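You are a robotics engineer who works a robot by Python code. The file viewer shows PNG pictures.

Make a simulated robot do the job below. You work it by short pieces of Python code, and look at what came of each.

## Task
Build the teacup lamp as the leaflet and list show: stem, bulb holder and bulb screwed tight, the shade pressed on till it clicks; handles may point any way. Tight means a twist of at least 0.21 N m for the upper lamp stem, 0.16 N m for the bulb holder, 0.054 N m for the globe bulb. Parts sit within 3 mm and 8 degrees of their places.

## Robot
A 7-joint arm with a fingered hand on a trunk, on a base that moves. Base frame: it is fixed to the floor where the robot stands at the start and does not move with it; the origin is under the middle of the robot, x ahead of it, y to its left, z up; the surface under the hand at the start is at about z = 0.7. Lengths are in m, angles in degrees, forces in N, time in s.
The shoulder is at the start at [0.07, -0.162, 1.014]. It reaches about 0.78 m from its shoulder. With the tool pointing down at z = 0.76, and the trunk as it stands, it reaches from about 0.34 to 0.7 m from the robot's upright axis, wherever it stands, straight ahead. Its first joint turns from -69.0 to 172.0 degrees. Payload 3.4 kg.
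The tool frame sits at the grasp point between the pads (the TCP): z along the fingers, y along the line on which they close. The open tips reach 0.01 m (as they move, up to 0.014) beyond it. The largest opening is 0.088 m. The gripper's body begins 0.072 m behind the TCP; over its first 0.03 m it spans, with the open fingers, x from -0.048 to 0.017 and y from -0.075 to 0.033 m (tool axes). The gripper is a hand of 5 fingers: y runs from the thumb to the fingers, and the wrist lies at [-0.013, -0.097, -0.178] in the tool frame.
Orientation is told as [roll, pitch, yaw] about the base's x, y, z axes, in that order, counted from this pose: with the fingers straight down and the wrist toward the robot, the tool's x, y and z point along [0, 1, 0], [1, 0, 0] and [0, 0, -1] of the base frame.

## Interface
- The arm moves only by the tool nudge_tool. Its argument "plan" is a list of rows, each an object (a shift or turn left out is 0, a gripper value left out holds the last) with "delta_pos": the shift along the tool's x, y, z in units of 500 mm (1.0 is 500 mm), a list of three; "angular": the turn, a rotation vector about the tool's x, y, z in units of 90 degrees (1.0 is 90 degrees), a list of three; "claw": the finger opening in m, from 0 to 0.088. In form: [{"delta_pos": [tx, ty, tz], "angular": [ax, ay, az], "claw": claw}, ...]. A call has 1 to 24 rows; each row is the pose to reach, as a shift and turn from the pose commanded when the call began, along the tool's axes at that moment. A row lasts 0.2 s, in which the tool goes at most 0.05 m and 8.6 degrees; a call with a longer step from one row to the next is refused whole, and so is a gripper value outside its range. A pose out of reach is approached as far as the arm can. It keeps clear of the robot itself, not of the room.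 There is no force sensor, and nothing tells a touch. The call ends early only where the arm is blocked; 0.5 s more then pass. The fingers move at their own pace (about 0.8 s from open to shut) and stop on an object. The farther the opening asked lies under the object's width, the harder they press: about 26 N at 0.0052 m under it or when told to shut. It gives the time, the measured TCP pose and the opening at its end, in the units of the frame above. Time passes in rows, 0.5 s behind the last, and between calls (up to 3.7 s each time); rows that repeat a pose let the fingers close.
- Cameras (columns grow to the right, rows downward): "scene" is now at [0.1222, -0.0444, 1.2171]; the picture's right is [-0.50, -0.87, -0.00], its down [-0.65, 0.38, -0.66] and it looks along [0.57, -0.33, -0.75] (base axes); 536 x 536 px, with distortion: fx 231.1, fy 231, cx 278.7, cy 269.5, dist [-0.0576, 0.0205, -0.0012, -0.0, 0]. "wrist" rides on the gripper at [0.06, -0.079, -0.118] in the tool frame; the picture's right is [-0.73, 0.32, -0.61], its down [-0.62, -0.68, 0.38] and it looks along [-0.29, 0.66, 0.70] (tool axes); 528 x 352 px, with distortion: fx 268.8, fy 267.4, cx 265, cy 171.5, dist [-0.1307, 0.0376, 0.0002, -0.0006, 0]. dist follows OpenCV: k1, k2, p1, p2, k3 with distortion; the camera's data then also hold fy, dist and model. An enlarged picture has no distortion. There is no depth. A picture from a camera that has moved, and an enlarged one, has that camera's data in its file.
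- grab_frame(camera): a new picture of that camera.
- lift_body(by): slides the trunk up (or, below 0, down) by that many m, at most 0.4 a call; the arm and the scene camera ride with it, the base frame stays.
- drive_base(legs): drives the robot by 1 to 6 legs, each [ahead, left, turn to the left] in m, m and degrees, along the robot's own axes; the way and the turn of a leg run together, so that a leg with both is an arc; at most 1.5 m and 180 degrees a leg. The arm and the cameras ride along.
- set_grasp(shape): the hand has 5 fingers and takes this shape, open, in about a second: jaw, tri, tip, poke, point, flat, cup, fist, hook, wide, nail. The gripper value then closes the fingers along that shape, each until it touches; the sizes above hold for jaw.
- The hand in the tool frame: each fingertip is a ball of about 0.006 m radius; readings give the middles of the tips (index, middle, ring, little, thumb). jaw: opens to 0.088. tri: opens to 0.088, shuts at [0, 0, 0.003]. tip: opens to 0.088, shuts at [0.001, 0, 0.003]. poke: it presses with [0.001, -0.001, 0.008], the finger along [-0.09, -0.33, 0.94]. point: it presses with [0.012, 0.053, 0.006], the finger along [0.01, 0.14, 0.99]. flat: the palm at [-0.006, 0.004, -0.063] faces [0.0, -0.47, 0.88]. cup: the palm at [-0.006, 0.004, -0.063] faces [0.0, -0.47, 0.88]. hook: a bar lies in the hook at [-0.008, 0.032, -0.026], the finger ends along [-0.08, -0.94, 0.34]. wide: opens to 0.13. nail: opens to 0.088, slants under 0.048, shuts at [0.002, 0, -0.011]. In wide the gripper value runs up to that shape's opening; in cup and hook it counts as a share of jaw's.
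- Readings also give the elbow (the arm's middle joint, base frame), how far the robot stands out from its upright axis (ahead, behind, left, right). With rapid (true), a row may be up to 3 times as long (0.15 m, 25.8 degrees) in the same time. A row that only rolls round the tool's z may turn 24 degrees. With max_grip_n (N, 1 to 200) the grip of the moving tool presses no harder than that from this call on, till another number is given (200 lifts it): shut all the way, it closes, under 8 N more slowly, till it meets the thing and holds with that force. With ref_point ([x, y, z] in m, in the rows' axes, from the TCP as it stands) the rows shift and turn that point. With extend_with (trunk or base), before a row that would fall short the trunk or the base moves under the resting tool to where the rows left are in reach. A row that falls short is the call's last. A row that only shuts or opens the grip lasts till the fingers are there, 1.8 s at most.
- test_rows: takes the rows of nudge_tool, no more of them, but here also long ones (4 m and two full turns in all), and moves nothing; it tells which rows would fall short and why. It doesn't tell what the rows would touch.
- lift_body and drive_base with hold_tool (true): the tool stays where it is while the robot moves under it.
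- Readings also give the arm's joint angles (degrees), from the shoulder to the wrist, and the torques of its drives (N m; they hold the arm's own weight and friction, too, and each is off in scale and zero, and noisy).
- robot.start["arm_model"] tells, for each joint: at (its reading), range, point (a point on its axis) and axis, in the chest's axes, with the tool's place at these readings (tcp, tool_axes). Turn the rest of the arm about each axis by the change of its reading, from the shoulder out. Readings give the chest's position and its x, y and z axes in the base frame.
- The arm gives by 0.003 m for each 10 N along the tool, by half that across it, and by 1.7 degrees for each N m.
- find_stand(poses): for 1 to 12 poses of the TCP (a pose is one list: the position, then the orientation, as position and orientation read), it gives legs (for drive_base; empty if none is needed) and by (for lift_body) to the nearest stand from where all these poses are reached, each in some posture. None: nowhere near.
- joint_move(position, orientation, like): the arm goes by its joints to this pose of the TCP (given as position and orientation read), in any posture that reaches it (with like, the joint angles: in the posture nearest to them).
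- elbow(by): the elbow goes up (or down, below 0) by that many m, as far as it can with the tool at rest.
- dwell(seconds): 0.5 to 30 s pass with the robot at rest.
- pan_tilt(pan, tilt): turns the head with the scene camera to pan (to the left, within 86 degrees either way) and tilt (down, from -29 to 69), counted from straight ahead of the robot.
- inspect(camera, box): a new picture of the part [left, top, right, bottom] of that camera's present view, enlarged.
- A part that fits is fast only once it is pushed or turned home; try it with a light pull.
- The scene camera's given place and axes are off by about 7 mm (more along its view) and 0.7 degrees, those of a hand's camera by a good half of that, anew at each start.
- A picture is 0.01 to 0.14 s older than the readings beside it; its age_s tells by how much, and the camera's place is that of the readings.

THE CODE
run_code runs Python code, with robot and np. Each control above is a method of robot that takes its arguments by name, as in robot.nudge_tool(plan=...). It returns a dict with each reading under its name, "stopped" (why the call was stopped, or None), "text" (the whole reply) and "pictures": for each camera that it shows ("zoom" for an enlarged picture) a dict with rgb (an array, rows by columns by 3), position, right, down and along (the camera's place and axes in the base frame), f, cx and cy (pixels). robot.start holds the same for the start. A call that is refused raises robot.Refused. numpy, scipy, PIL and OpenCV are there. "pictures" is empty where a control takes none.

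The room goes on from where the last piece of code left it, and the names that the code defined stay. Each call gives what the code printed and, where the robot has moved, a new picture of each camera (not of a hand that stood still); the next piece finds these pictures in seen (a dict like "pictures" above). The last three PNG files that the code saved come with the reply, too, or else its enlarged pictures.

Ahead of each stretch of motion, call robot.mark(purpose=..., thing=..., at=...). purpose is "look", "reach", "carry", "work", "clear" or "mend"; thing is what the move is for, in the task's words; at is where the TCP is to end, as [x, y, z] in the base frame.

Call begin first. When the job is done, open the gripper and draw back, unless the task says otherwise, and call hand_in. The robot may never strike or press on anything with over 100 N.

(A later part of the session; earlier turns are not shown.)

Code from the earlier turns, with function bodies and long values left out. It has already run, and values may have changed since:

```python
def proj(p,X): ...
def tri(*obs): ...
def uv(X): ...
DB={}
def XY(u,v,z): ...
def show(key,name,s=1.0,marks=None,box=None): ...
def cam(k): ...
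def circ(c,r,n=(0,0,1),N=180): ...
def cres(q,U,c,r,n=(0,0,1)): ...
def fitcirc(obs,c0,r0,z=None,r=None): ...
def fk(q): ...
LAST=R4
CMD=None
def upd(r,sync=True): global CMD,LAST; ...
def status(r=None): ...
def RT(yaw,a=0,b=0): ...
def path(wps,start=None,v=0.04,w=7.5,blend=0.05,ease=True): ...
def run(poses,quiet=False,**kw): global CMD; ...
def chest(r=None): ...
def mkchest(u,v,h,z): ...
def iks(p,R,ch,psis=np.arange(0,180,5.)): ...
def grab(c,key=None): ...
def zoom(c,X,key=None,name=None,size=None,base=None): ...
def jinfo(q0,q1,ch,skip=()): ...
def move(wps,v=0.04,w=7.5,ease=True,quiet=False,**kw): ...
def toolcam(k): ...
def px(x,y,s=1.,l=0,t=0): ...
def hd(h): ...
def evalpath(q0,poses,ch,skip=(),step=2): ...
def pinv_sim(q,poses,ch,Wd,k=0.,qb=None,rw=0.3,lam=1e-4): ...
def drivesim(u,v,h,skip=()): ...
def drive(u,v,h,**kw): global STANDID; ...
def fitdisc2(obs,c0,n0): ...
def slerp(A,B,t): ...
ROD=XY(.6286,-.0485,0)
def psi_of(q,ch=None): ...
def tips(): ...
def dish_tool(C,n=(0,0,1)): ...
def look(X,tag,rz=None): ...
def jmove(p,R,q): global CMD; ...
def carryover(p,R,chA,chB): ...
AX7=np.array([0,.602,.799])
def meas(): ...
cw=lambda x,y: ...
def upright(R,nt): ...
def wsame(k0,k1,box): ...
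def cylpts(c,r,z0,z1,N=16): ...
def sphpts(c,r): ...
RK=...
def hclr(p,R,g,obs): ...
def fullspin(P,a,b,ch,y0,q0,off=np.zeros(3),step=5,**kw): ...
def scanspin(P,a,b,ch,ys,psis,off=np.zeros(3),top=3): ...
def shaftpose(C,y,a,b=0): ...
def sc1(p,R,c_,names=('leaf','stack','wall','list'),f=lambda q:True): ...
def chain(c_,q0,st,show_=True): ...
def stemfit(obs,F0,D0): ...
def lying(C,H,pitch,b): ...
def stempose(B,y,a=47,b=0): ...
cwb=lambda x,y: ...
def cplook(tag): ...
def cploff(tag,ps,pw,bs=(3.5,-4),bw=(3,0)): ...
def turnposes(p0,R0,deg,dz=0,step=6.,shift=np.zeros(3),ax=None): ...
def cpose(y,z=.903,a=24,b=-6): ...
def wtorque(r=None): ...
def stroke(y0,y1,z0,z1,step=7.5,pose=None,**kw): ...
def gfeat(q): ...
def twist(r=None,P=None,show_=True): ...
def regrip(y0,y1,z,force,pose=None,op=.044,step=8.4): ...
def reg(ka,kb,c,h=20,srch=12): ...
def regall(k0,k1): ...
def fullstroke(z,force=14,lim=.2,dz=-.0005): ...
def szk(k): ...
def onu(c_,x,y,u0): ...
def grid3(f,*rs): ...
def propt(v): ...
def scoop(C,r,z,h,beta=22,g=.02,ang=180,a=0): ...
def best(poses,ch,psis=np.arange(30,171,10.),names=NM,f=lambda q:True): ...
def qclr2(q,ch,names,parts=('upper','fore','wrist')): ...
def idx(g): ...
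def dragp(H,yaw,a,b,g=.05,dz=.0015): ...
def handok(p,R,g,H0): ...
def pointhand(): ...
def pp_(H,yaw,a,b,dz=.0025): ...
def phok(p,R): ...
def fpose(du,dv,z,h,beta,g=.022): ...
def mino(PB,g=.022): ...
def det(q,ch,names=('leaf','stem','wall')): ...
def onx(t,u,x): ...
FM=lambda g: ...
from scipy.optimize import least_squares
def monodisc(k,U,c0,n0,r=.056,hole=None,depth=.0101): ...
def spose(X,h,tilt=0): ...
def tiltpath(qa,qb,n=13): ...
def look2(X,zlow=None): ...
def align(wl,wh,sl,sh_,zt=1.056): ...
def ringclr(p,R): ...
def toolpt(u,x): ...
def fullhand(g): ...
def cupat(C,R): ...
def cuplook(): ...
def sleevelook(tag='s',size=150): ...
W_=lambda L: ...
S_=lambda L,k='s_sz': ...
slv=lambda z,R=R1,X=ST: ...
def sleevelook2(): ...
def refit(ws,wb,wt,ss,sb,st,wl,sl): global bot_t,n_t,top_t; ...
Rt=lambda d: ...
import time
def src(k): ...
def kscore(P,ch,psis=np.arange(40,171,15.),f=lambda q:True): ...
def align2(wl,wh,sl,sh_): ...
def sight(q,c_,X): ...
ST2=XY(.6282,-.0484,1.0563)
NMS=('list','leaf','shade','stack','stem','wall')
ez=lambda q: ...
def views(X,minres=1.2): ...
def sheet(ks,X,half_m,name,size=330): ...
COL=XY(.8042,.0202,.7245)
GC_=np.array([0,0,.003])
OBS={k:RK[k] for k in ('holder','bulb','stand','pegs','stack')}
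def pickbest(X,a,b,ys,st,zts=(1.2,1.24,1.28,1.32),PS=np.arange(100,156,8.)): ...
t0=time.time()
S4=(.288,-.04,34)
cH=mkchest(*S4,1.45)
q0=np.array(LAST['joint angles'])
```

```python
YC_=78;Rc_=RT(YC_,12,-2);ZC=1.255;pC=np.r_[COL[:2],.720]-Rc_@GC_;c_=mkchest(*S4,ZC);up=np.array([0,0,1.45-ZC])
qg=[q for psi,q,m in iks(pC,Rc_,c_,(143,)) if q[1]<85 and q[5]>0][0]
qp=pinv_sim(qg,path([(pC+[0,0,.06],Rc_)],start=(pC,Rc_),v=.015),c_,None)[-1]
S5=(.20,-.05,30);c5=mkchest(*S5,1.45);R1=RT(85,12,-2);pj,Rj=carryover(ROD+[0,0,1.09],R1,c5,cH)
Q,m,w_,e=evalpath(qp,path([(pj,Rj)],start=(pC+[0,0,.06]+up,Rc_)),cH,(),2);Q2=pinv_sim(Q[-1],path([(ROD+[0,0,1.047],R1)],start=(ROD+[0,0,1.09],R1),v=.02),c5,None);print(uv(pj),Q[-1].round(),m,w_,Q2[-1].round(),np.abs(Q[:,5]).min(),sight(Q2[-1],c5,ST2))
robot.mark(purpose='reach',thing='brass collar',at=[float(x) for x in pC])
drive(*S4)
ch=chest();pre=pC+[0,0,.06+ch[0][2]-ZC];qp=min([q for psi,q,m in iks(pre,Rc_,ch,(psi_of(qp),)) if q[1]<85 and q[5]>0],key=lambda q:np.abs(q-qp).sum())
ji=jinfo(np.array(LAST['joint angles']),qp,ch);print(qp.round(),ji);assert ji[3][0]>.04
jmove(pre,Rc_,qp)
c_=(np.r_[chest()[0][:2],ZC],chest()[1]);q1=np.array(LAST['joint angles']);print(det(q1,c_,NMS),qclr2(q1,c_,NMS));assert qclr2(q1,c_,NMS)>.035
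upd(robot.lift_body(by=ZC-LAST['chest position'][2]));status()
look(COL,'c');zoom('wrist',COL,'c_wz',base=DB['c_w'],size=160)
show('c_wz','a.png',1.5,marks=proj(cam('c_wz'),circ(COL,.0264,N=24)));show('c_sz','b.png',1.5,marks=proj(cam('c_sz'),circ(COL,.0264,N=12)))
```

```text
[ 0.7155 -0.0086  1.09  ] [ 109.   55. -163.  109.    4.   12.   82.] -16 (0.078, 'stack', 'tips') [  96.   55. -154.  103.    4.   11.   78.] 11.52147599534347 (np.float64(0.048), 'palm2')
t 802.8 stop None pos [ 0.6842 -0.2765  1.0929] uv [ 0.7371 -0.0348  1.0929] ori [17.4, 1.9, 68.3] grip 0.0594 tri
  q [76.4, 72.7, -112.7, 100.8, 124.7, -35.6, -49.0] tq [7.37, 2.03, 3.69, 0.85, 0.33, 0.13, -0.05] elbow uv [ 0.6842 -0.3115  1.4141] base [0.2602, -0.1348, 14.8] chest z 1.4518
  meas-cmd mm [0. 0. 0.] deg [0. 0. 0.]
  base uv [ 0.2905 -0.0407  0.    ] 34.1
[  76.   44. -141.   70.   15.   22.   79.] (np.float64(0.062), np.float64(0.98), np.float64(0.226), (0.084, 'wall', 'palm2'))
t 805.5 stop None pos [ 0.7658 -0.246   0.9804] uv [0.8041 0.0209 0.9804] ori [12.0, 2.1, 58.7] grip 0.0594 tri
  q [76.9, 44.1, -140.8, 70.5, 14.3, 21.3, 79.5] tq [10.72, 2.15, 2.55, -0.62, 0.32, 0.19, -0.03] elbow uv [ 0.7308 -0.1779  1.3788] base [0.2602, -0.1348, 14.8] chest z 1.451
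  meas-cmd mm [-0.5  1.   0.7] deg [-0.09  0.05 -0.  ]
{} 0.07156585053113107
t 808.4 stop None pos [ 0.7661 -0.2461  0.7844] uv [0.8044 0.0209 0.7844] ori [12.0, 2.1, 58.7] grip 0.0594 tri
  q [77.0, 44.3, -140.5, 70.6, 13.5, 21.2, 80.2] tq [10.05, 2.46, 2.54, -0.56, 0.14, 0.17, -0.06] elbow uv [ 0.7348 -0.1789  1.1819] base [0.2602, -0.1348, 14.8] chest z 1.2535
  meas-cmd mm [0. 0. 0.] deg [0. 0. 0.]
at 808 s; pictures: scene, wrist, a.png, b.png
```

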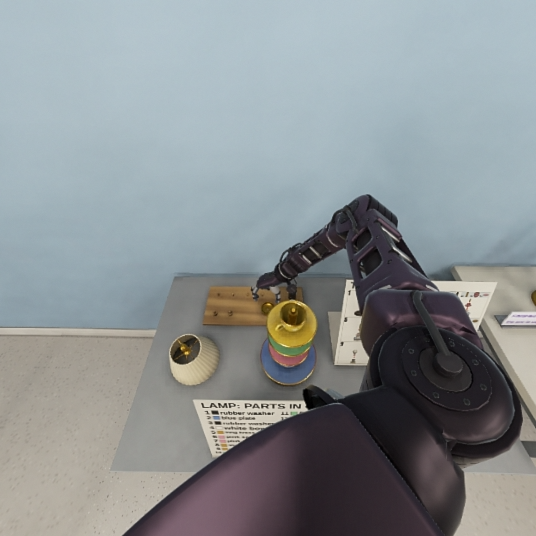

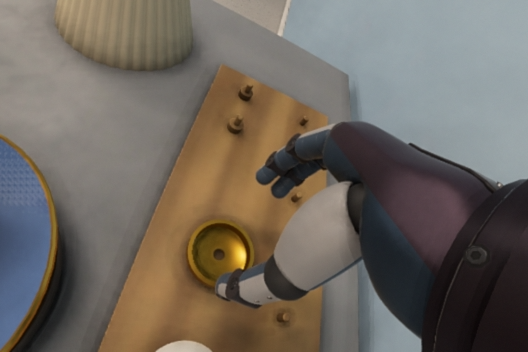

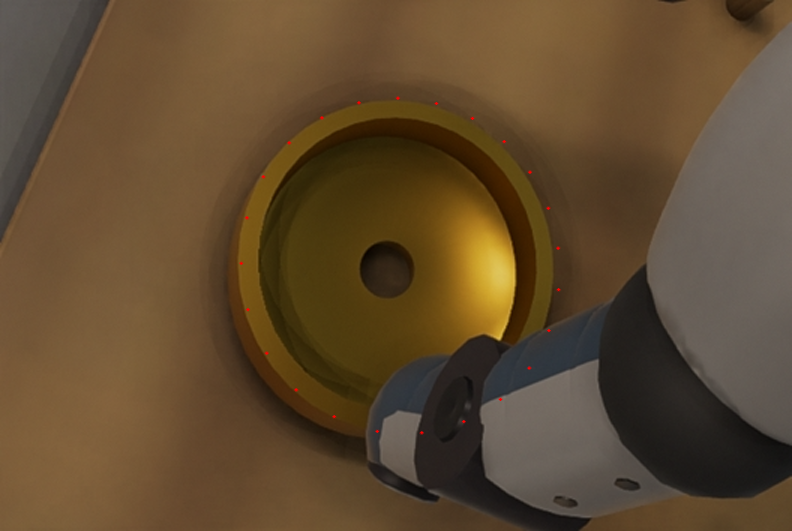

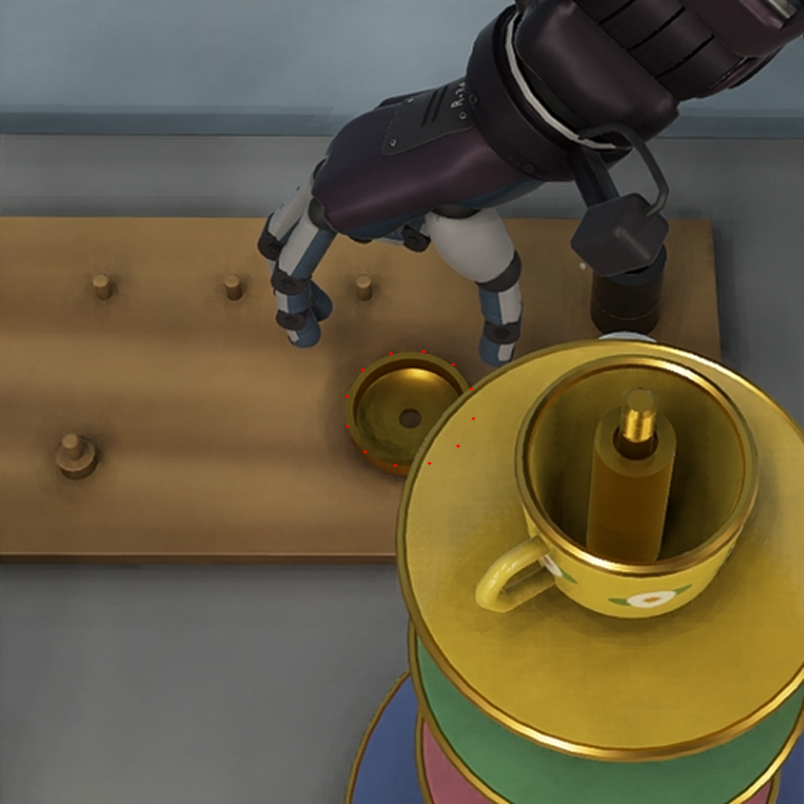

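```python
U=[px(x,y,1.5) for x,y in ((238,260),(255,190),(305,130),(395,100),(470,120),(525,175),(553,260),(548,315),(250,330),(290,395),(345,422))]
COL,r_,e=fitcirc({'c_wz':np.array(U)},COL,.0264,z=.7245);print(uv(COL),r_,e)
pC=np.r_[COL[:2],.7203]-Rc_@GC_
w=[(pC+[0,0,.018],Rc_,.068,.018),(pC,Rc_,.068,.007)]
Q=pinv_sim(LAST['joint angles'],path(w),chest(),None);print(det(Q[-1],chest(),NMS));assert qclr2(Q[-1],chest(),NMS)>.03
move(w)
grab('wrist','c_w');zoom('wrist',COL,'c_wz',base=DB['c_w'],size=230)
G=tips()[[0,1,4]];print('tips r',np.hypot(*(G-COL)[:,:2].T).round(4),'z',G[:,2].round(4));pm,Rm=meas();d=pm+Rm@GC_-COL;print('y,x mm',d@hd(YC_)*1000,d@hd(YC_+90)*1000)
show('c_wz','a.png',1.5,marks=proj(cam('c_wz'),circ(COL,.0264,N=24)))
```

```text
[0.8036 0.0196 0.7245] 0.02616772268288893 0.00023563564268809433
{}
t 810.3 stop None pos [ 0.765  -0.2466  0.7235] uv [0.8035 0.0201 0.7235] ori [12.1, 2.0, 58.7] grip 0.0674 tri
  q [60.6, 38.9, -127.9, 52.2, 7.9, 27.4, 80.5] tq [9.99, 2.91, 2.12, -0.86, 0.21, 0.13, 0.02] elbow uv [ 0.7063 -0.1623  1.1156] base [0.2602, -0.1348, 14.8] chest z 1.2562
  meas-cmd mm [-0.5  0.7  0.3] deg [ 0.05  0.09 -0.  ]
tips r [0.0412 0.0399 0.0405] z [0.7208 0.7174 0.7222]
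y,x mm 0.32496937734718256 0.8046897820652315
at 810 s; pictures: scene, wrist, a.png
```

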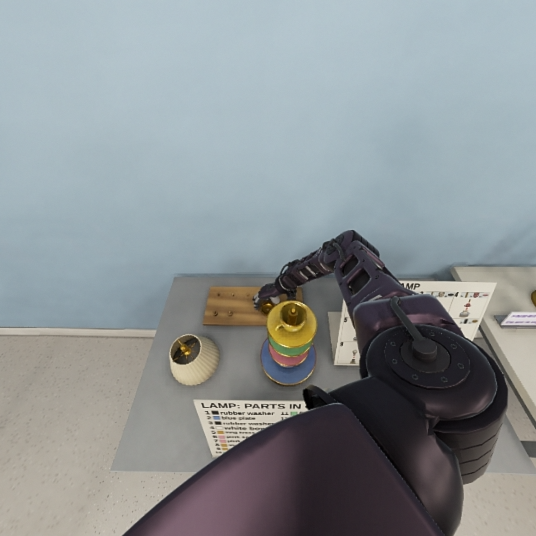

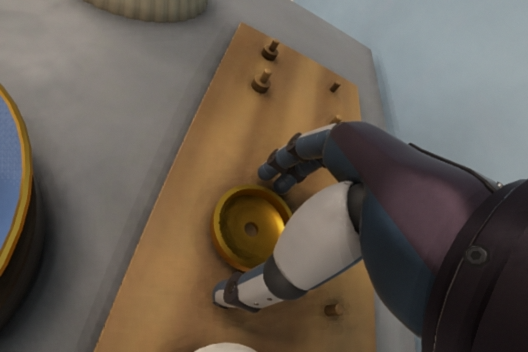

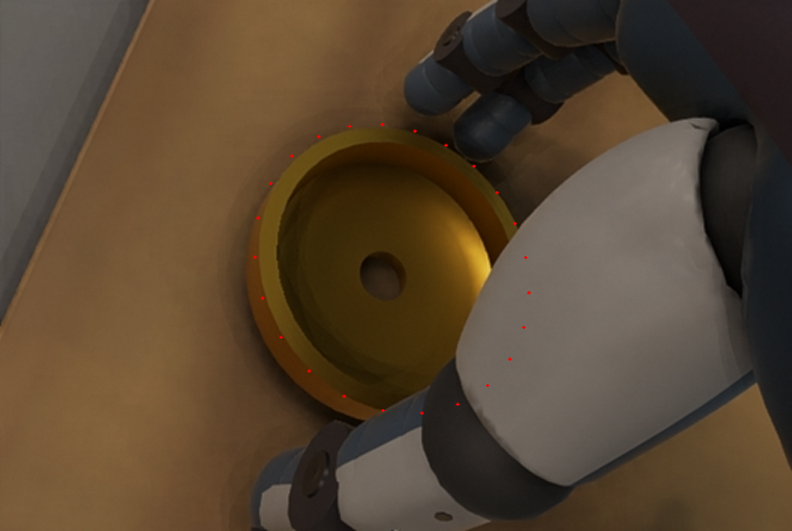

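```python
run([(CMD[0],CMD[1],0.0)],max_grip_n=6,quiet=True);print(np.array(LAST['fingertips'])[[0,1,4]],LAST['grip_width'],tips()[[0,1,4],2])
assert LAST['grip_width']>.045
robot.mark(purpose='carry',thing='brass collar',at=[float(x) for x in ROD+[0,0,1.05]])
ct,nt=dish_tool(COL)
move([(CMD[0]+[0,0,.012],Rc_,0.0,.006),(CMD[0]+[0,0,.05],Rc_,0.0,.015)],quiet=True);print(np.array(LAST['fingertips'])[[0,1,4]],LAST['grip_width'])
pm,Rm=meas();grab('wrist','c_w');grab('scene','c_s');zoom('wrist',pm,'c_wz',base=DB['c_w'],size=200);zoom('scene',pm,'c_sz',base=DB['c_s'],size=50)
show('c_wz','a.png',2,marks=proj(toolcam('c_wz'),circ(ct,.0264,nt,N=24)));show('c_sz','b.png',1.5,marks=proj(cam('c_sz'),circ(pm+Rm@ct,.0264,N=12)))
```

```text
[[ 0.0066  0.0266  0.003 ]
 [-0.007   0.0256  0.003 ]
 [ 0.0003 -0.0341  0.003 ]] 0.0465 [0.7208 0.718  0.7217]
[[ 0.0081  0.0264  0.0027]
 [-0.007   0.0256  0.003 ]
 [-0.0004 -0.0319  0.0018]] 0.0433
at 814 s; pictures: scene, wrist, a.png, b.png
```

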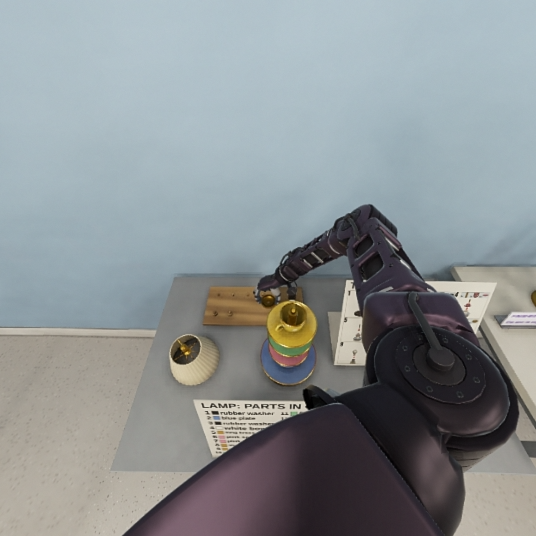

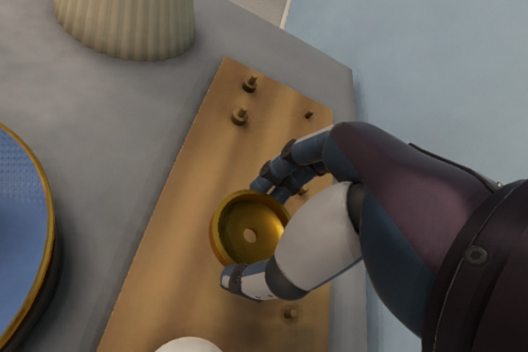

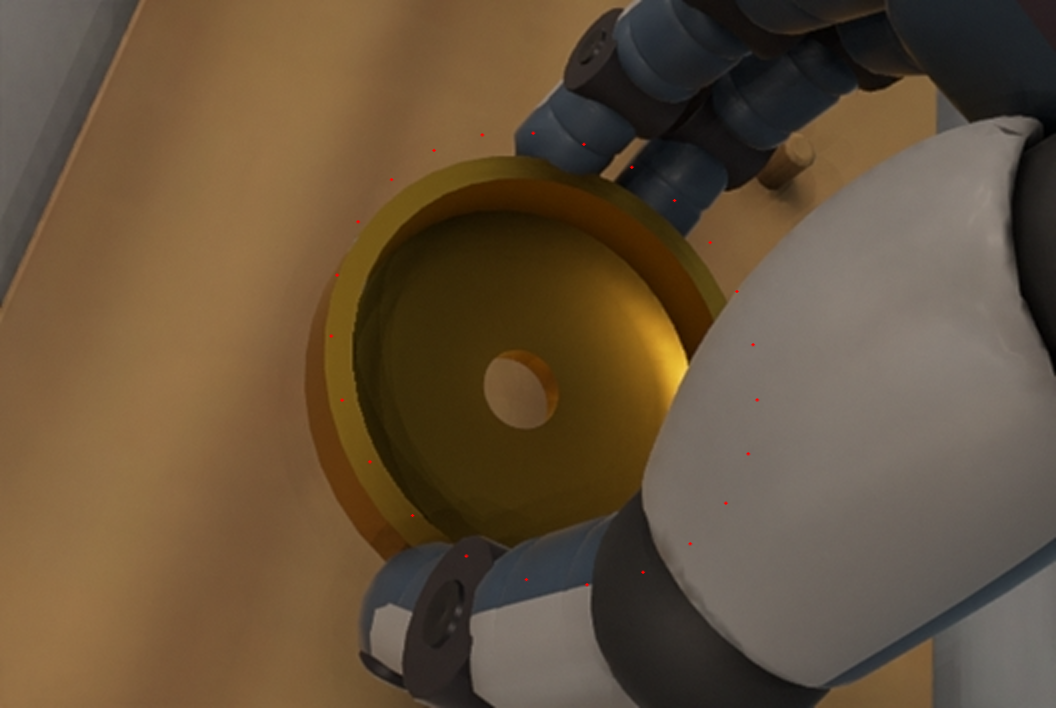

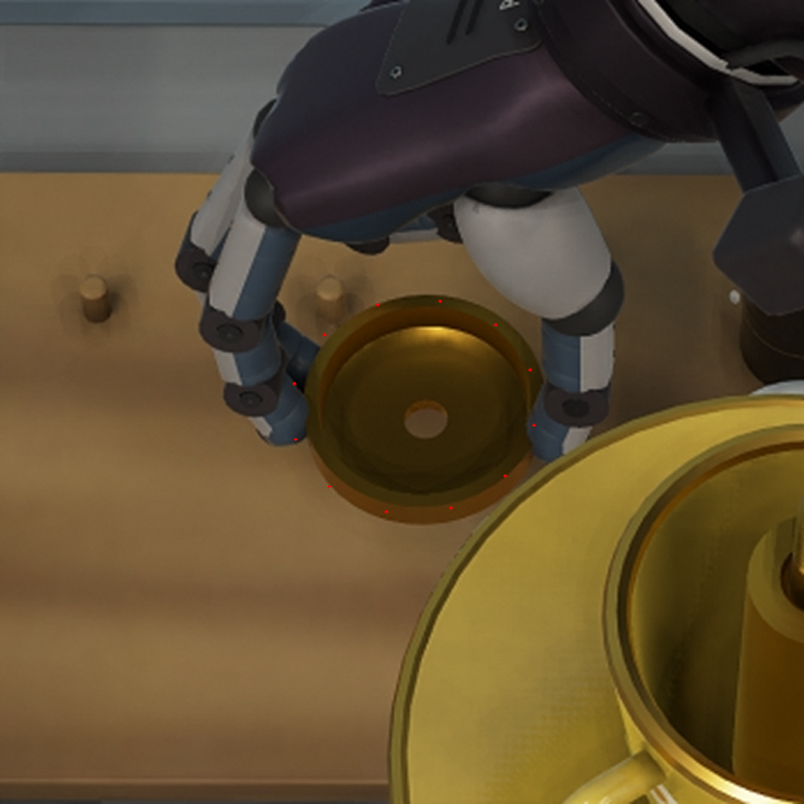

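```python
Uw=[cw(x,y) for x,y in ((325,335),(335,280),(370,222),(430,176),(500,156),(570,170),(640,200),(700,258),(728,305),(330,400),(355,470),(395,530))]
Us=[px(x,y,1.5) for x,y in ((306,400),(320,350),(365,310),(425,296),(485,310),(528,345),(316,450),(355,490),(420,507),(480,495),(525,460))]
c1,n1,e=fitdisc2([('c_wz',np.array(Uw),.0263),('c_sz',np.array(Us),.0263)],pm+Rm@ct,[0,0,1]);print(uv(c1),uv(n1),e)
ct,nt=Rm.T@(c1-pm),Rm.T@n1
Hh,e=tri((cam('c_wz'),*cw(521,389)),(cam('c_sz'),*px(426,418,1.5)));ht=Rm.T@(Hh-pm);print('ct',ct,'nt',nt,'hole',ht,e,(ct-ht)@nt,np.cross(ct-ht,nt))
for f in np.array(LAST['fingertips'])[[0,1,4]]:
    d=f-ct;s=d@nt;r=d-s*nt;print('below top %.4f'%-s,np.linalg.norm(r).round(4),(r/np.linalg.norm(r)).round(2))
show('c_wz','a.png',2,marks=np.vstack([proj(toolcam('c_wz'),circ(ct,.0263,nt,N=24)),proj(toolcam('c_wz'),circ(ct-.008*nt,.0263,nt,N=24))]))
```

```text
[0.8067 0.0165 0.7731] [ 0.0175 -0.0212  0.9996] 0.00048990551561075
ct [-0.0023 -0.0022 -0.0012] nt [ 0.1865 -0.0538 -0.981 ] hole [-0.0036 -0.0022  0.0064] [0.0003, 0.0003] 0.007663182819628453 [-0.0004 -0.0001 -0.0001]
below top 0.0034 0.0305 [0.36 0.93 0.02]
below top 0.0065 0.0278 [-0.13  0.99 -0.08]
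below top 0.0010 0.0299 [ 0.07 -1.    0.07]
at 814 s; pictures: a.png
```

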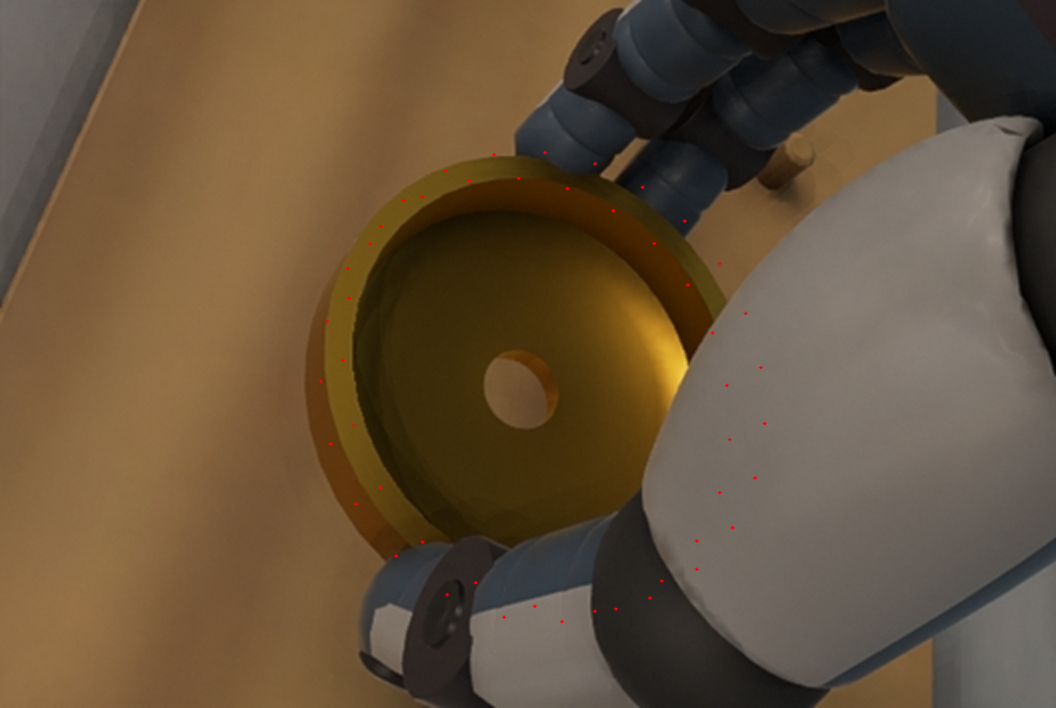

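```python
def colfit(q,top,inner,foot,hole,c0,n0,R_=.0263,ri=.023,hw=.008,hh=.0095):
    def f(x):
        n=np.array(n0)+np.r_[x[3:5],0];n/=np.linalg.norm(n);c=x[:3];o=[cres(q,np.array(top),c,R_,n)]
        if len(inner): o.append(cres(q,np.array(inner),c,x[5],n))
        if len(foot): o.append(cres(q,np.array(foot),c-hw*n,R_,n))
        if len(hole): o.append(cres(q,np.array(hole),c-x[6]*n,x[7],n))
        return np.concatenate(o+[[(x[5]-ri)*.1,(x[6]-hh)*.5,(x[7]-.0047)*.1]])
    s=least_squares(f,np.r_[c0,0,0,ri,hh,.0047],x_scale=[.001]*3+[.02]*2+[.001]*3);n=np.array(n0)+np.r_[s.x[3:5],0];n/=np.linalg.norm(n)
    print('c',s.x[:3].round(4),'n',n.round(3),'ri,hh,rh',s.x[5:].round(4),'rms',np.sqrt(np.mean(s.fun**2)).round(5));return s.x[:3],n,s.x[6]
c2,n2,hh=colfit(toolcam('c_wz'),Uw,W_([(353,350),(362,290),(395,232),(450,192),(510,179),(570,192),(640,232),(690,285),(360,420),(385,475),(430,520)]),W_([(306,380),(312,440),(340,495),(380,550),(312,320)]),W_([(484,385),(495,357),(520,350),(550,365),(559,395),(548,422),(525,429),(497,416)]),ct,nt)
print(uv(Rm@n2))
c3_,n3,_=colfit(cam('c_sz'),Us,[px(x,y,1.5) for x,y in ((320,400),(340,345),(380,315),(425,306),(475,316),(515,345),(345,465),(420,494),(490,475))],[px(x,y,1.5) for x,y in ((330,475),(370,512),(420,523),(470,514))],[px(x,y,1.5) for x,y in ((404,419),(426,400),(448,419),(426,438))],pm+Rm@ct,[0,0,1.]);print(uv(n3))
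for f in np.array(LAST['fingertips'])[[0,1,4]]:
    d=f-c2;s=d@n2;r=d-s*n2;print('below top %.4f'%-s,np.linalg.norm(r).round(4),(r/np.linalg.norm(r)).round(2))
```

```text
c [-0.0015 -0.0019  0.0015] n [ 0.248 -0.024 -0.968] ri,hh,rh [0.0232 0.009  0.0049] rms 0.00021
[-0.0381  0.0214  0.999 ]
c [ 0.7757 -0.2538  0.7563] n [-0.036 -0.     0.999] ri,hh,rh [0.0235 0.0094 0.0048] rms 0.00025
[-0.0338 -0.012   0.9994]
below top -0.0006 0.0299 [0.32 0.95 0.06]
below top 0.0034 0.0278 [-0.17  0.98 -0.07]
below top -0.0007 0.03 [ 0.03 -1.    0.03]
at 814 s; pictures: none, as the robot has not moved
```

```python
robot.mark(purpose='mend',thing='brass collar',at=[float(x) for x in pC])
Rn=RT(YC_,6,-.5);pn=np.r_[COL[:2],.7178]-Rn@GC_
Q=pinv_sim(LAST['joint angles'],path([(pC+[0,0,.002],Rc_),(pn,Rn)]),chest(),None);print(det(Q[-1],chest(),NMS),{k:round(v,3) for k,v in hclr(pn,Rn,.066,OBS).items()});assert qclr2(Q[-1],chest(),NMS)>.025
move([(pC+[0,0,.012],Rc_,0.0,.015),(pC+[0,0,.0012],Rc_,0.0,.005)],quiet=True);print(np.array(LAST['fingertips'])[[0,1,4]],tips()[[0,1,4],2])
run([(CMD[0],CMD[1],.066)],max_grip_n=200,quiet=True)
grab('wrist','c_w');zoom('wrist',COL,'c_wz',base=DB['c_w'],size=200)
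show('c_wz','a.png',2,marks=proj(cam('c_wz'),circ(COL,.0263,N=24)))
```

```text
{'le-fo': 33} {'holder': 0.049, 'bulb': 0.016, 'stand': 0.024, 'pegs': 0.041, 'stack': 0.035, 'wall': 0.111, 'floor': 0.001}
[[ 0.0081  0.0264  0.0027]
 [-0.007   0.0256  0.003 ]
 [ 0.0003 -0.0316  0.002 ]] [0.7215 0.7181 0.7227]
at 817 s; pictures: scene, wrist, a.png
```

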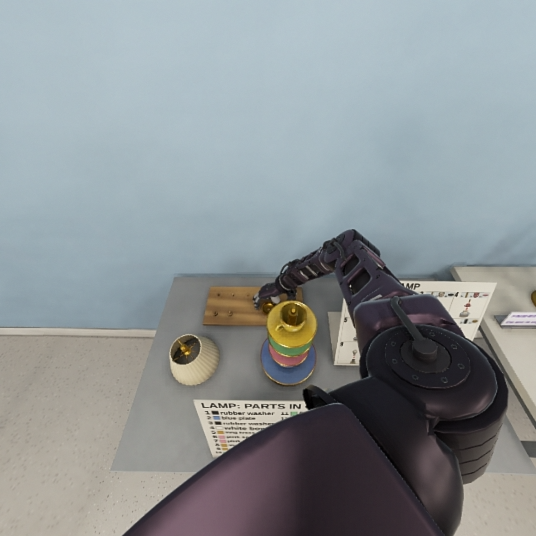

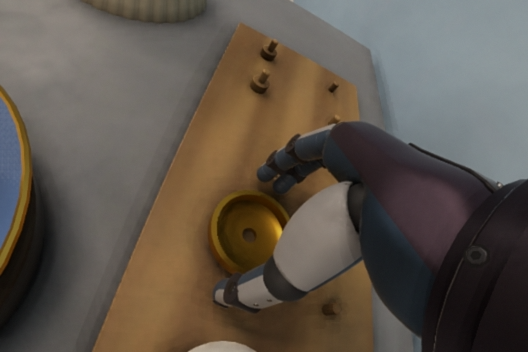

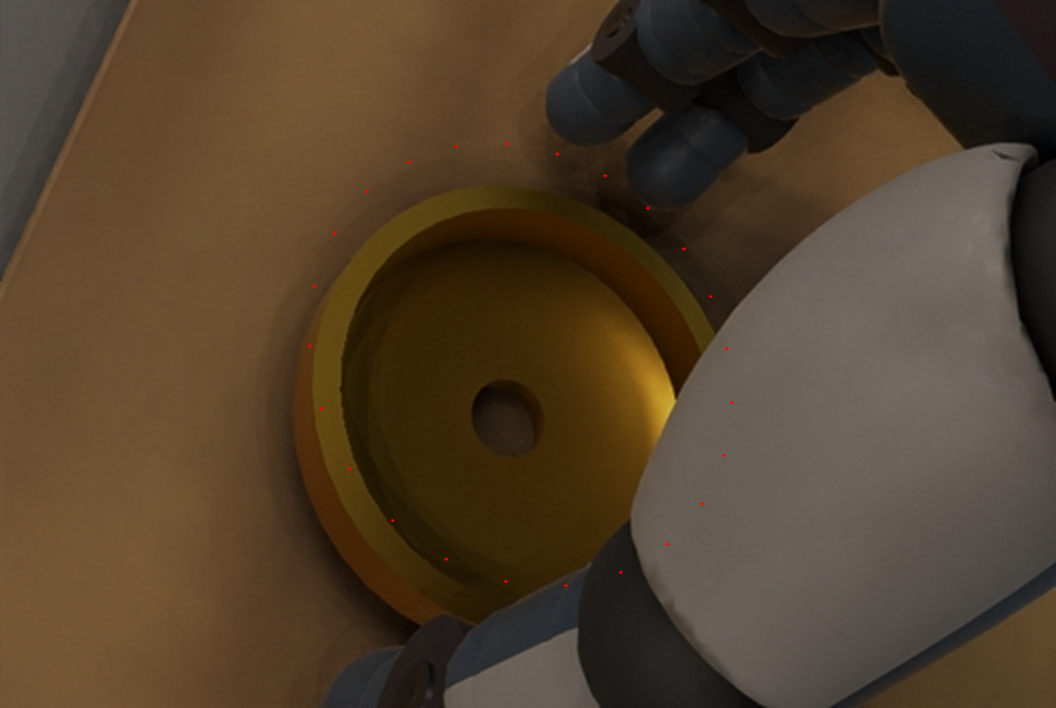

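```python
U=W_([(312,380),(322,315),(358,250),(420,203),(495,186),(570,200),(640,240),(695,300),(714,335),(322,450),(350,520),(400,580),(445,612)])
COL,r_,e=fitcirc({'c_wz':np.array(U)},COL,.0263,z=.7245);print(uv(COL),r_,e)
pn=np.r_[COL[:2],.7178]-Rn@GC_+.001*hd(YC_)
print({k:round(v,3) for k,v in hclr(pn,Rn,.066,OBS).items()})
move([(pn,Rn,.066,.004)],w=4,quiet=True)
G=tips()[[0,1,4]];print('tips r',np.hypot(*(G-COL)[:,:2].T).round(4),'z',G[:,2].round(4));pm,Rm=meas();d=pm+Rm@GC_-COL;print('y,x mm',d@hd(YC_)*1000,d@hd(YC_+90)*1000)
assert G[:,2].max()<.721 and abs(d@hd(YC_+90))<.0025
run([(CMD[0],CMD[1],0.0)],max_grip_n=8,quiet=True);print(np.array(LAST['fingertips'])[[0,1,4]],LAST['grip_width'],tips()[[0,1,4],2])
grab('wrist','c_w');zoom('wrist',meas()[0],'c0_wz',base=DB['c_w'],size=200);show('c0_wz','c.png',1.5)
robot.mark(purpose='carry',thing='brass collar',at=[float(x) for x in ROD+[0,0,1.05]])
ct,nt=dish_tool(COL)
move([(CMD[0]+[0,0,.012],Rn,0.0,.006),(CMD[0]+[0,0,.05],Rn,0.0,.015)],quiet=True);print(np.array(LAST['fingertips'])[[0,1,4]],LAST['grip_width'])
pm,Rm=meas();grab('wrist','c_w');grab('scene','c_s');zoom('wrist',pm,'c_wz',base=DB['c_w'],size=200);zoom('scene',pm,'c_sz',base=DB['c_s'],size=50)
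show('c_wz','a.png',2,marks=proj(toolcam('c_wz'),circ(ct,.0263,nt,N=24)));show('c_sz','b.png',1.5,marks=proj(cam('c_sz'),circ(pm+Rm@ct,.0264,N=12)))
```

```text
[0.8053 0.0142 0.7245] 0.026058049576278493 6.610455943394615e-05
{'holder': 0.047, 'bulb': 0.012, 'stand': 0.02, 'pegs': 0.038, 'stack': 0.037, 'wall': 0.109, 'floor': 0.001}
tips r [0.0407 0.0398 0.0395] z [0.7179 0.7166 0.7184]
y,x mm 0.770305666008411 -1.0670244391282593
[[ 0.0069  0.0301  0.0017]
 [-0.007   0.0279  0.0037]
 [ 0.0002 -0.0318  0.002 ]] 0.0481 [0.7196 0.7161 0.7189]
[[ 0.0067  0.0283  0.004 ]
 [-0.007   0.0279  0.0037]
 [-0.0008 -0.0298  0.0029]] 0.0451
at 821 s; pictures: scene, wrist, c.png, a.png, b.png
```

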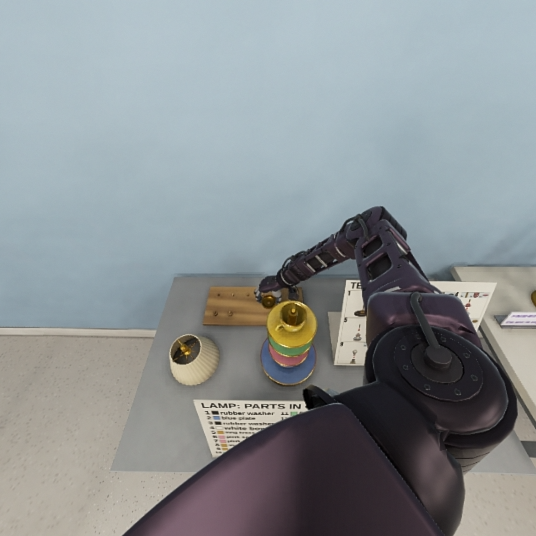

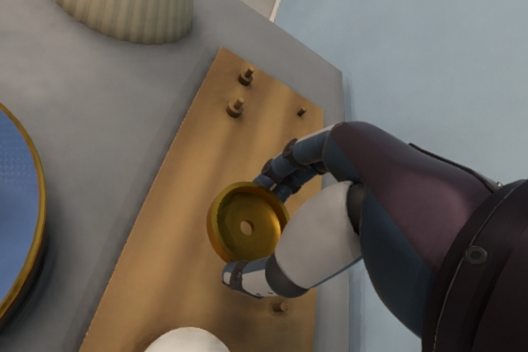

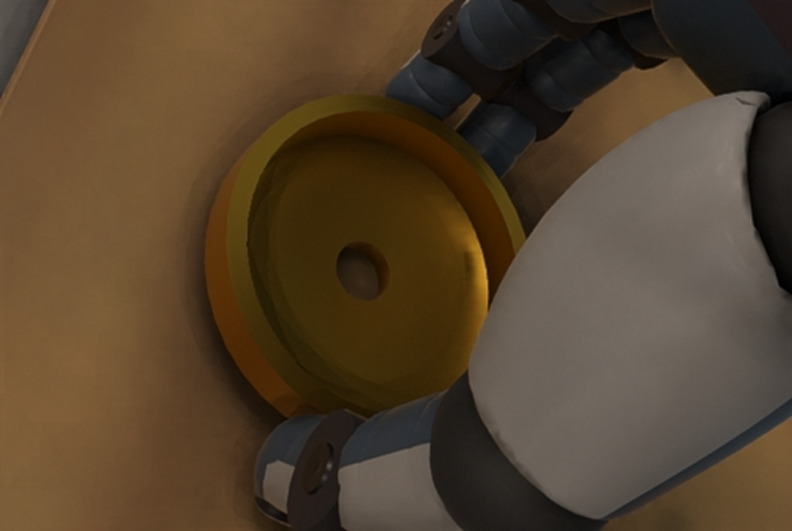

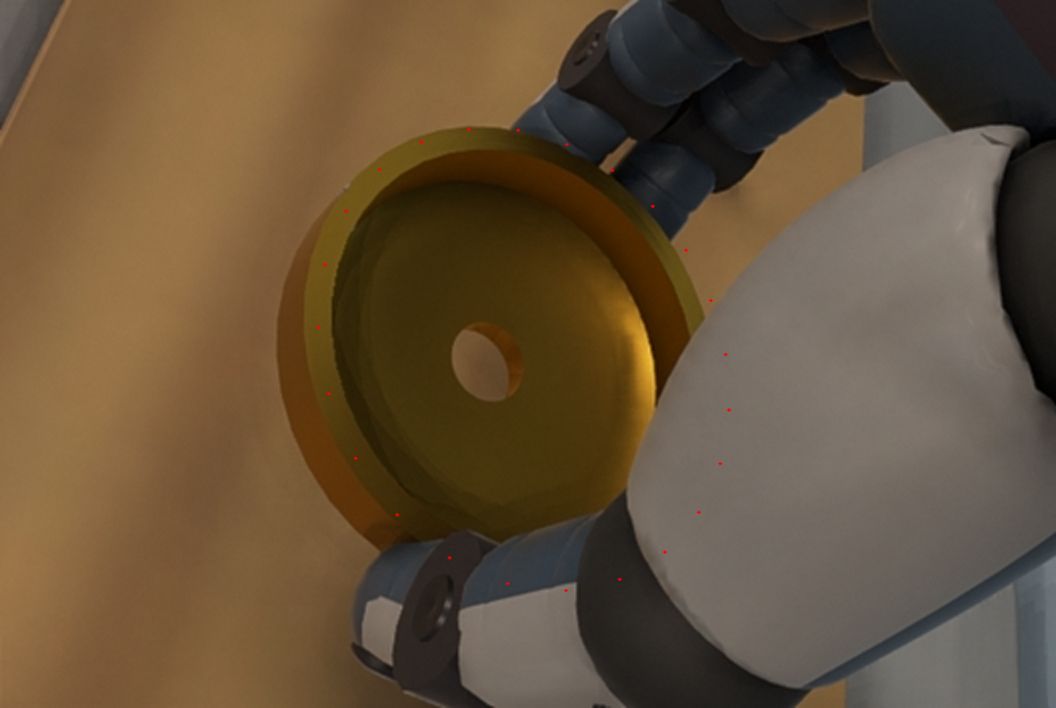

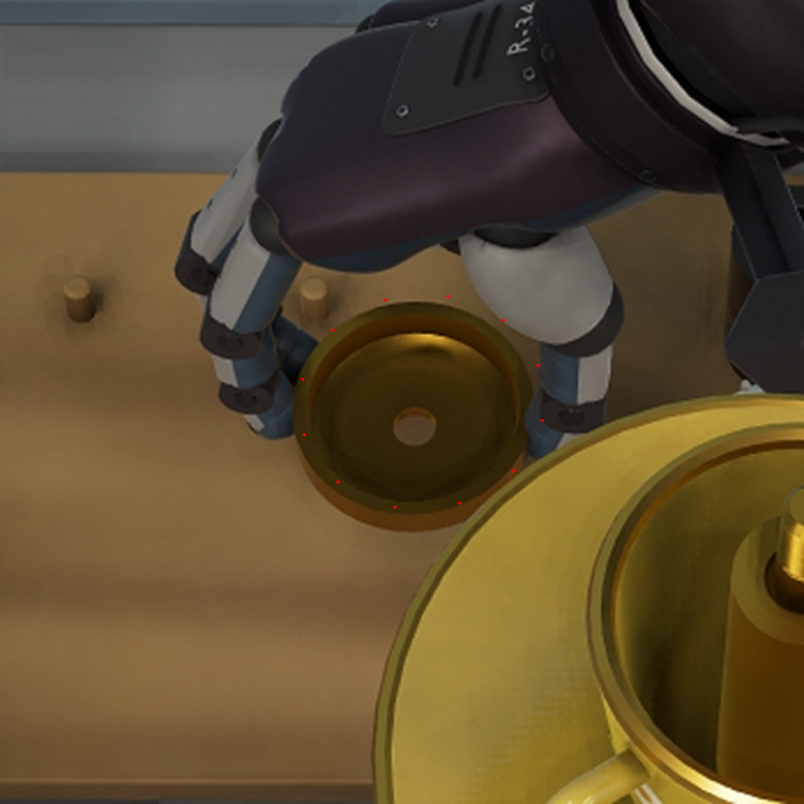

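```python
Uw=W_([(303,310),(312,250),(345,192),(400,148),(470,127),(540,138),(610,172),(672,243),(704,318),(310,385),(335,455),(378,515)])
c2,n2,hh=colfit(toolcam('c_wz'),Uw,W_([(331,315),(340,255),(372,200),(420,165),(480,149),(545,162),(610,202),(665,270),(338,385),(362,445),(405,500)]),W_([(277,350),(284,410),(315,475),(365,535),(287,270)]),W_([(451,355),(462,328),(488,322),(514,336),(524,365),(514,394),(491,402),(464,388)]),ct,nt)
Hh,e=tri((cam('c_wz'),*cw(487,362)),(cam('c_sz'),*px(414,426,1.5)));ht=Rm.T@(Hh-pm);print('stereo hole',ht,e,'mono',c2-hh*n2,uv(Rm@n2))
ht=(ht+c2-hh*n2)/2;nt=n2;ct=ht+hh*nt;HELD=np.vstack([circ(ct,.027,nt,N=24),circ(ht-.005*nt,.018,nt,N=12)]);RK.pop('col',None)
upd(robot.lift_body(by=1.45-LAST['chest position'][2]))
ch=chest();q0=np.array(LAST['joint angles']);p0,R0c=meas();print(round(psi_of(q0)),q0)
ez=lambda q:(ch[1]@fk(q)[2][3]+ch[0])[2]
for S5 in ((.20,-.05,30),(.22,-.05,31)):
  c5=mkchest(*S5,ch[0][2])
  for y1 in (85,100):
    R1=upright(RT(y1,6,-.5),nt);pt=ST2+[0,0,.03]-R1@ht;pj,Rj=carryover(pt,R1,c5,ch)
    for psi_ in (None,120,105):
        qs=q0 if psi_ is None else min([q for _,q,m in iks(p0,R0c,ch,(psi_,))],key=lambda q:np.abs(q-q0).sum())
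        Q,m,w_,e=evalpath(qs,path([(pj,Rj)],start=(p0,R0c)),ch,(),2);Q2=pinv_sim(Q[-1],path([(pt-[0,0,.045],R1)],start=(pt,R1),v=.02),c5,None)
        print(S5,y1,psi_,round(ez(qs)-ez(q0),3),qs.round(),Q[-1].round(),m,w_[:2],'q6',np.abs(Q[:,5]).min().round(),Q2[-1].round(),sight(Q2[-1],c5,ST2))
```

```text
c [0.0022 0.0001 0.    ] n [ 0.129 -0.047 -0.991] ri,hh,rh [0.0233 0.0091 0.0049] rms 0.00016
stereo hole [-0.0006  0.0012  0.0107] [0.0003, 0.0003] mono [0.001  0.0005 0.0091] [-0.0293 -0.0345  0.999 ]
132 [  69.5   48.4 -128.7   72.7    1.7   13.6   80.9]
(0.2, -0.05, 30) 85 None 0.0 [  70.   48. -129.   73.    2.   14.   81.] [ 112.   55. -165.  113.   -4.    5.   87.] -18 (0.072, 'stack') q6 5.0 [  98.   56. -155.  107.   -6.    5.   84.] (np.float64(0.046), 'palm2')
(0.2, -0.05, 30) 85 120 -0.021 [  59.   52. -110.   72.  -39.   17.  112.] [ 109.   61. -157.  113.  -56.    9.  136.] -10 (0.072, 'stack') q6 9.0 [  94.   60. -147.  107.  -55.    8.  131.] (np.float64(0.046), 'palm2')
(0.2, -0.05, 30) 85 105 -0.049 [ 46.  53. -86.  72. -66.  24. 128.] [ 63.  74. -96. 113. -89.  33. 157.] 15 (0.072, 'stack') q6 23.0 [ 58.  70. -98. 107. -88.  27. 152.] (np.float64(0.046), 'palm2')
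(0.2, -0.05, 30) 100 None 0.0 [  70.   48. -129.   73.    2.   14.   81.] [ 111.   52. -162.  108.  -12.   17.   85.] -15 (0.072, 'stack') q6 13.0 [  98.   52. -155.  102.  -12.   16.   81.] (np.float64(0.044), 'palm2')
(0.2, -0.05, 30) 100 120 -0.021 [  59.   52. -110.   72.  -39.   17.  112.] [  94.   66. -133.  108.  -60.   29.  124.] 14 (0.072, 'stack') q6 17.0 [  84.   63. -130.  102.  -55.   25.  117.] (np.float64(0.044), 'palm2')
(0.2, -0.05, 30) 100 105 -0.049 [ 46.  53. -86.  72. -66.  24. 128.] [ 61.  71. -91. 108. -76.  43. 134.] 36 (0.072, 'stack') q6 25.0 [ 56.  67. -92. 102. -75.  38. 128.] (np.float64(0.044), 'palm2')
(0.22, -0.05, 31) 85 None 0.0 [  70.   48. -129.   73.    2.   14.   81.] [ 114.   57. -167.  118.   -4.    1.   85.] -20 (0.057, 'stem') q6 1.0 [  99.   58. -156.  112.   -6.    0.   83.] (np.float64(0.044), 'palm2')
(0.22, -0.05, 31) 85 120 -0.021 [  59.   52. -110.   72.  -39.   17.  112.] [ 113.   58. -166.  118.  -53.    2.  134.] -19 (0.057, 'stem') q6 2.0 [  98.   59. -155.  112.  -54.    1.  132.] (np.float64(0.044), 'palm2')
(0.22, -0.05, 31) 85 105 -0.049 [ 46.  53. -86.  72. -66.  24. 128.] [ 63.  77. -98. 118. -95.  31. 163.] 9 (0.057, 'stem') q6 23.0 [  58.   72. -100.  112.  -96.   25.  160.] (np.float64(0.044), 'palm2')
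(0.22, -0.05, 31) 100 None 0.0 [  70.   48. -129.   73.    2.   14.   81.] [ 112.   54. -165.  113.  -12.   13.   84.] -18 (0.057, 'stem') q6 12.0 [  99.   54. -157.  107.  -12.   12.   81.] (np.float64(0.043), 'palm2')
(0.22, -0.05, 31) 100 120 -0.021 [  59.   52. -110.   72.  -39.   17.  112.] [  98.   67. -140.  113.  -64.   25.  129.] 7 (0.057, 'stem') q6 16.0 [  87.   64. -136.  107.  -59.   20.  121.] (np.float64(0.043), 'palm2')
(0.22, -0.05, 31) 100 105 -0.049 [ 46.  53. -86.  72. -66.  24. 128.] [ 60.  74. -92. 113. -80.  40. 138.] 31 (0.057, 'stem') q6 24.0 [ 56.  70. -94. 107. -79.  35. 133.] (np.float64(0.043), 'palm2')
at 824 s; pictures: scene, wrist
```

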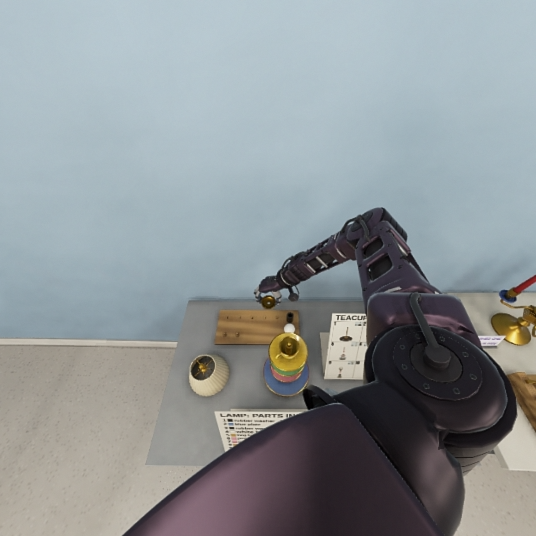

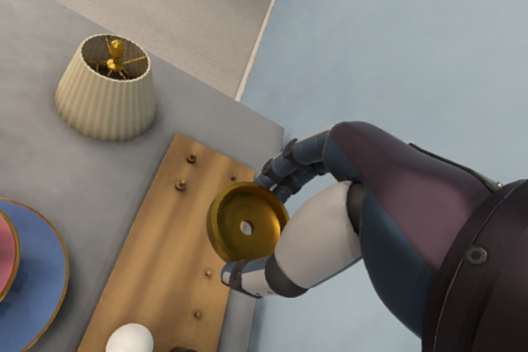

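```python
upd(robot.elbow(by=-.055));q1=np.array(LAST['joint angles']);print(round(psi_of(q1)),q1)
S5=(.21,-.05,30);ch=chest();c5=mkchest(*S5,ch[0][2]);R1=upright(RT(98,6,-.5),nt);pt=ST2+[0,0,.03]-R1@ht;pj,Rj=carryover(pt,R1,c5,ch)
w=[(pj+XY(.035,0,-.035),slerp(CMD[1],Rj,.7),0.0),(pj,Rj,0.0)]
Q,m,w_,e=evalpath(q1,path(w),ch,(),1);print(Q[-1].round(),m,w_);assert m>8 and w_[0]>.035
move(w,v=.03)
c,l=drivesim(*S5);assert c>.018
drive(*S5)
def collook():
    pm,Rm=meas();X=pm+Rm@ht;print('hole-ST2',uv(X-ST2)*1000,np.array(LAST['fingertips'])[[0,1,4]])
    grab('wrist','r_w');grab('scene','r_s');zoom('wrist',X-[0,0,.012],'r_wz',base=DB['r_w'],size=200);zoom('scene',X,'r_sz',base=DB['r_s'],size=50)
    show('r_wz','a.png',2,marks=np.vstack([proj(toolcam('r_wz'),circ(ht,.0049,nt,N=8)),proj(cam('r_wz'),ST2)]));show('r_sz','b.png',1.5,marks=proj(cam('r_sz'),np.array([X,ST2])))
collook()
```

```text
105 [ 45.2  53.2 -84.8  72.7 -67.9  24.9 129.9]
[ 58.  72. -89. 111. -80.  41. 139.] 33 (0.067, 'stack', 'held')
t 827.7 stop None pos [ 0.6625 -0.2467  1.0923] uv [ 0.7068 -0.0139  1.0923] ori [7.1, 2.3, 83.0] grip 0.0443 tri
  q [57.9, 72.4, -89.1, 111.3, -80.6, 40.4, 138.8] tq [6.95, 5.32, 4.4, 1.78, 0.45, -0.24, -0.04] elbow uv [ 0.6802 -0.3177  1.3889] base [0.2602, -0.1348, 14.8] chest z 1.4505
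  meas-cmd mm [-0.4 -1.6 -3.2] deg [ 0.22 -0.42  0.08]
drive clearance (0.025, 'stem', 'held') legs 0.148
t 829.5 stop None pos [ 0.5755 -0.2563  1.092 ] uv [ 0.6279 -0.0517  1.092 ] ori [7.4, 2.7, 78.9] grip 0.0438 tri
  q [57.9, 72.3, -89.2, 111.3, -80.9, 40.5, 139.1] tq [6.36, 5.14, 4.35, 1.21, 0.42, -0.25, 0.01] elbow uv [ 0.5822 -0.3505  1.3866] base [0.1792, -0.1134, 11.0] chest z 1.4504
  meas-cmd mm [0. 0. 0.] deg [0. 0. 0.]
  base uv [ 0.2069 -0.0472  0.    ] 30.3
hole-ST2 [-1.8326 -3.1254 25.8904] [[ 0.0067  0.0283  0.0033]
 [-0.0072  0.0269  0.0032]
 [-0.0006 -0.0296  0.0022]]
at 829 s; pictures: scene, wrist, a.png, b.png
```

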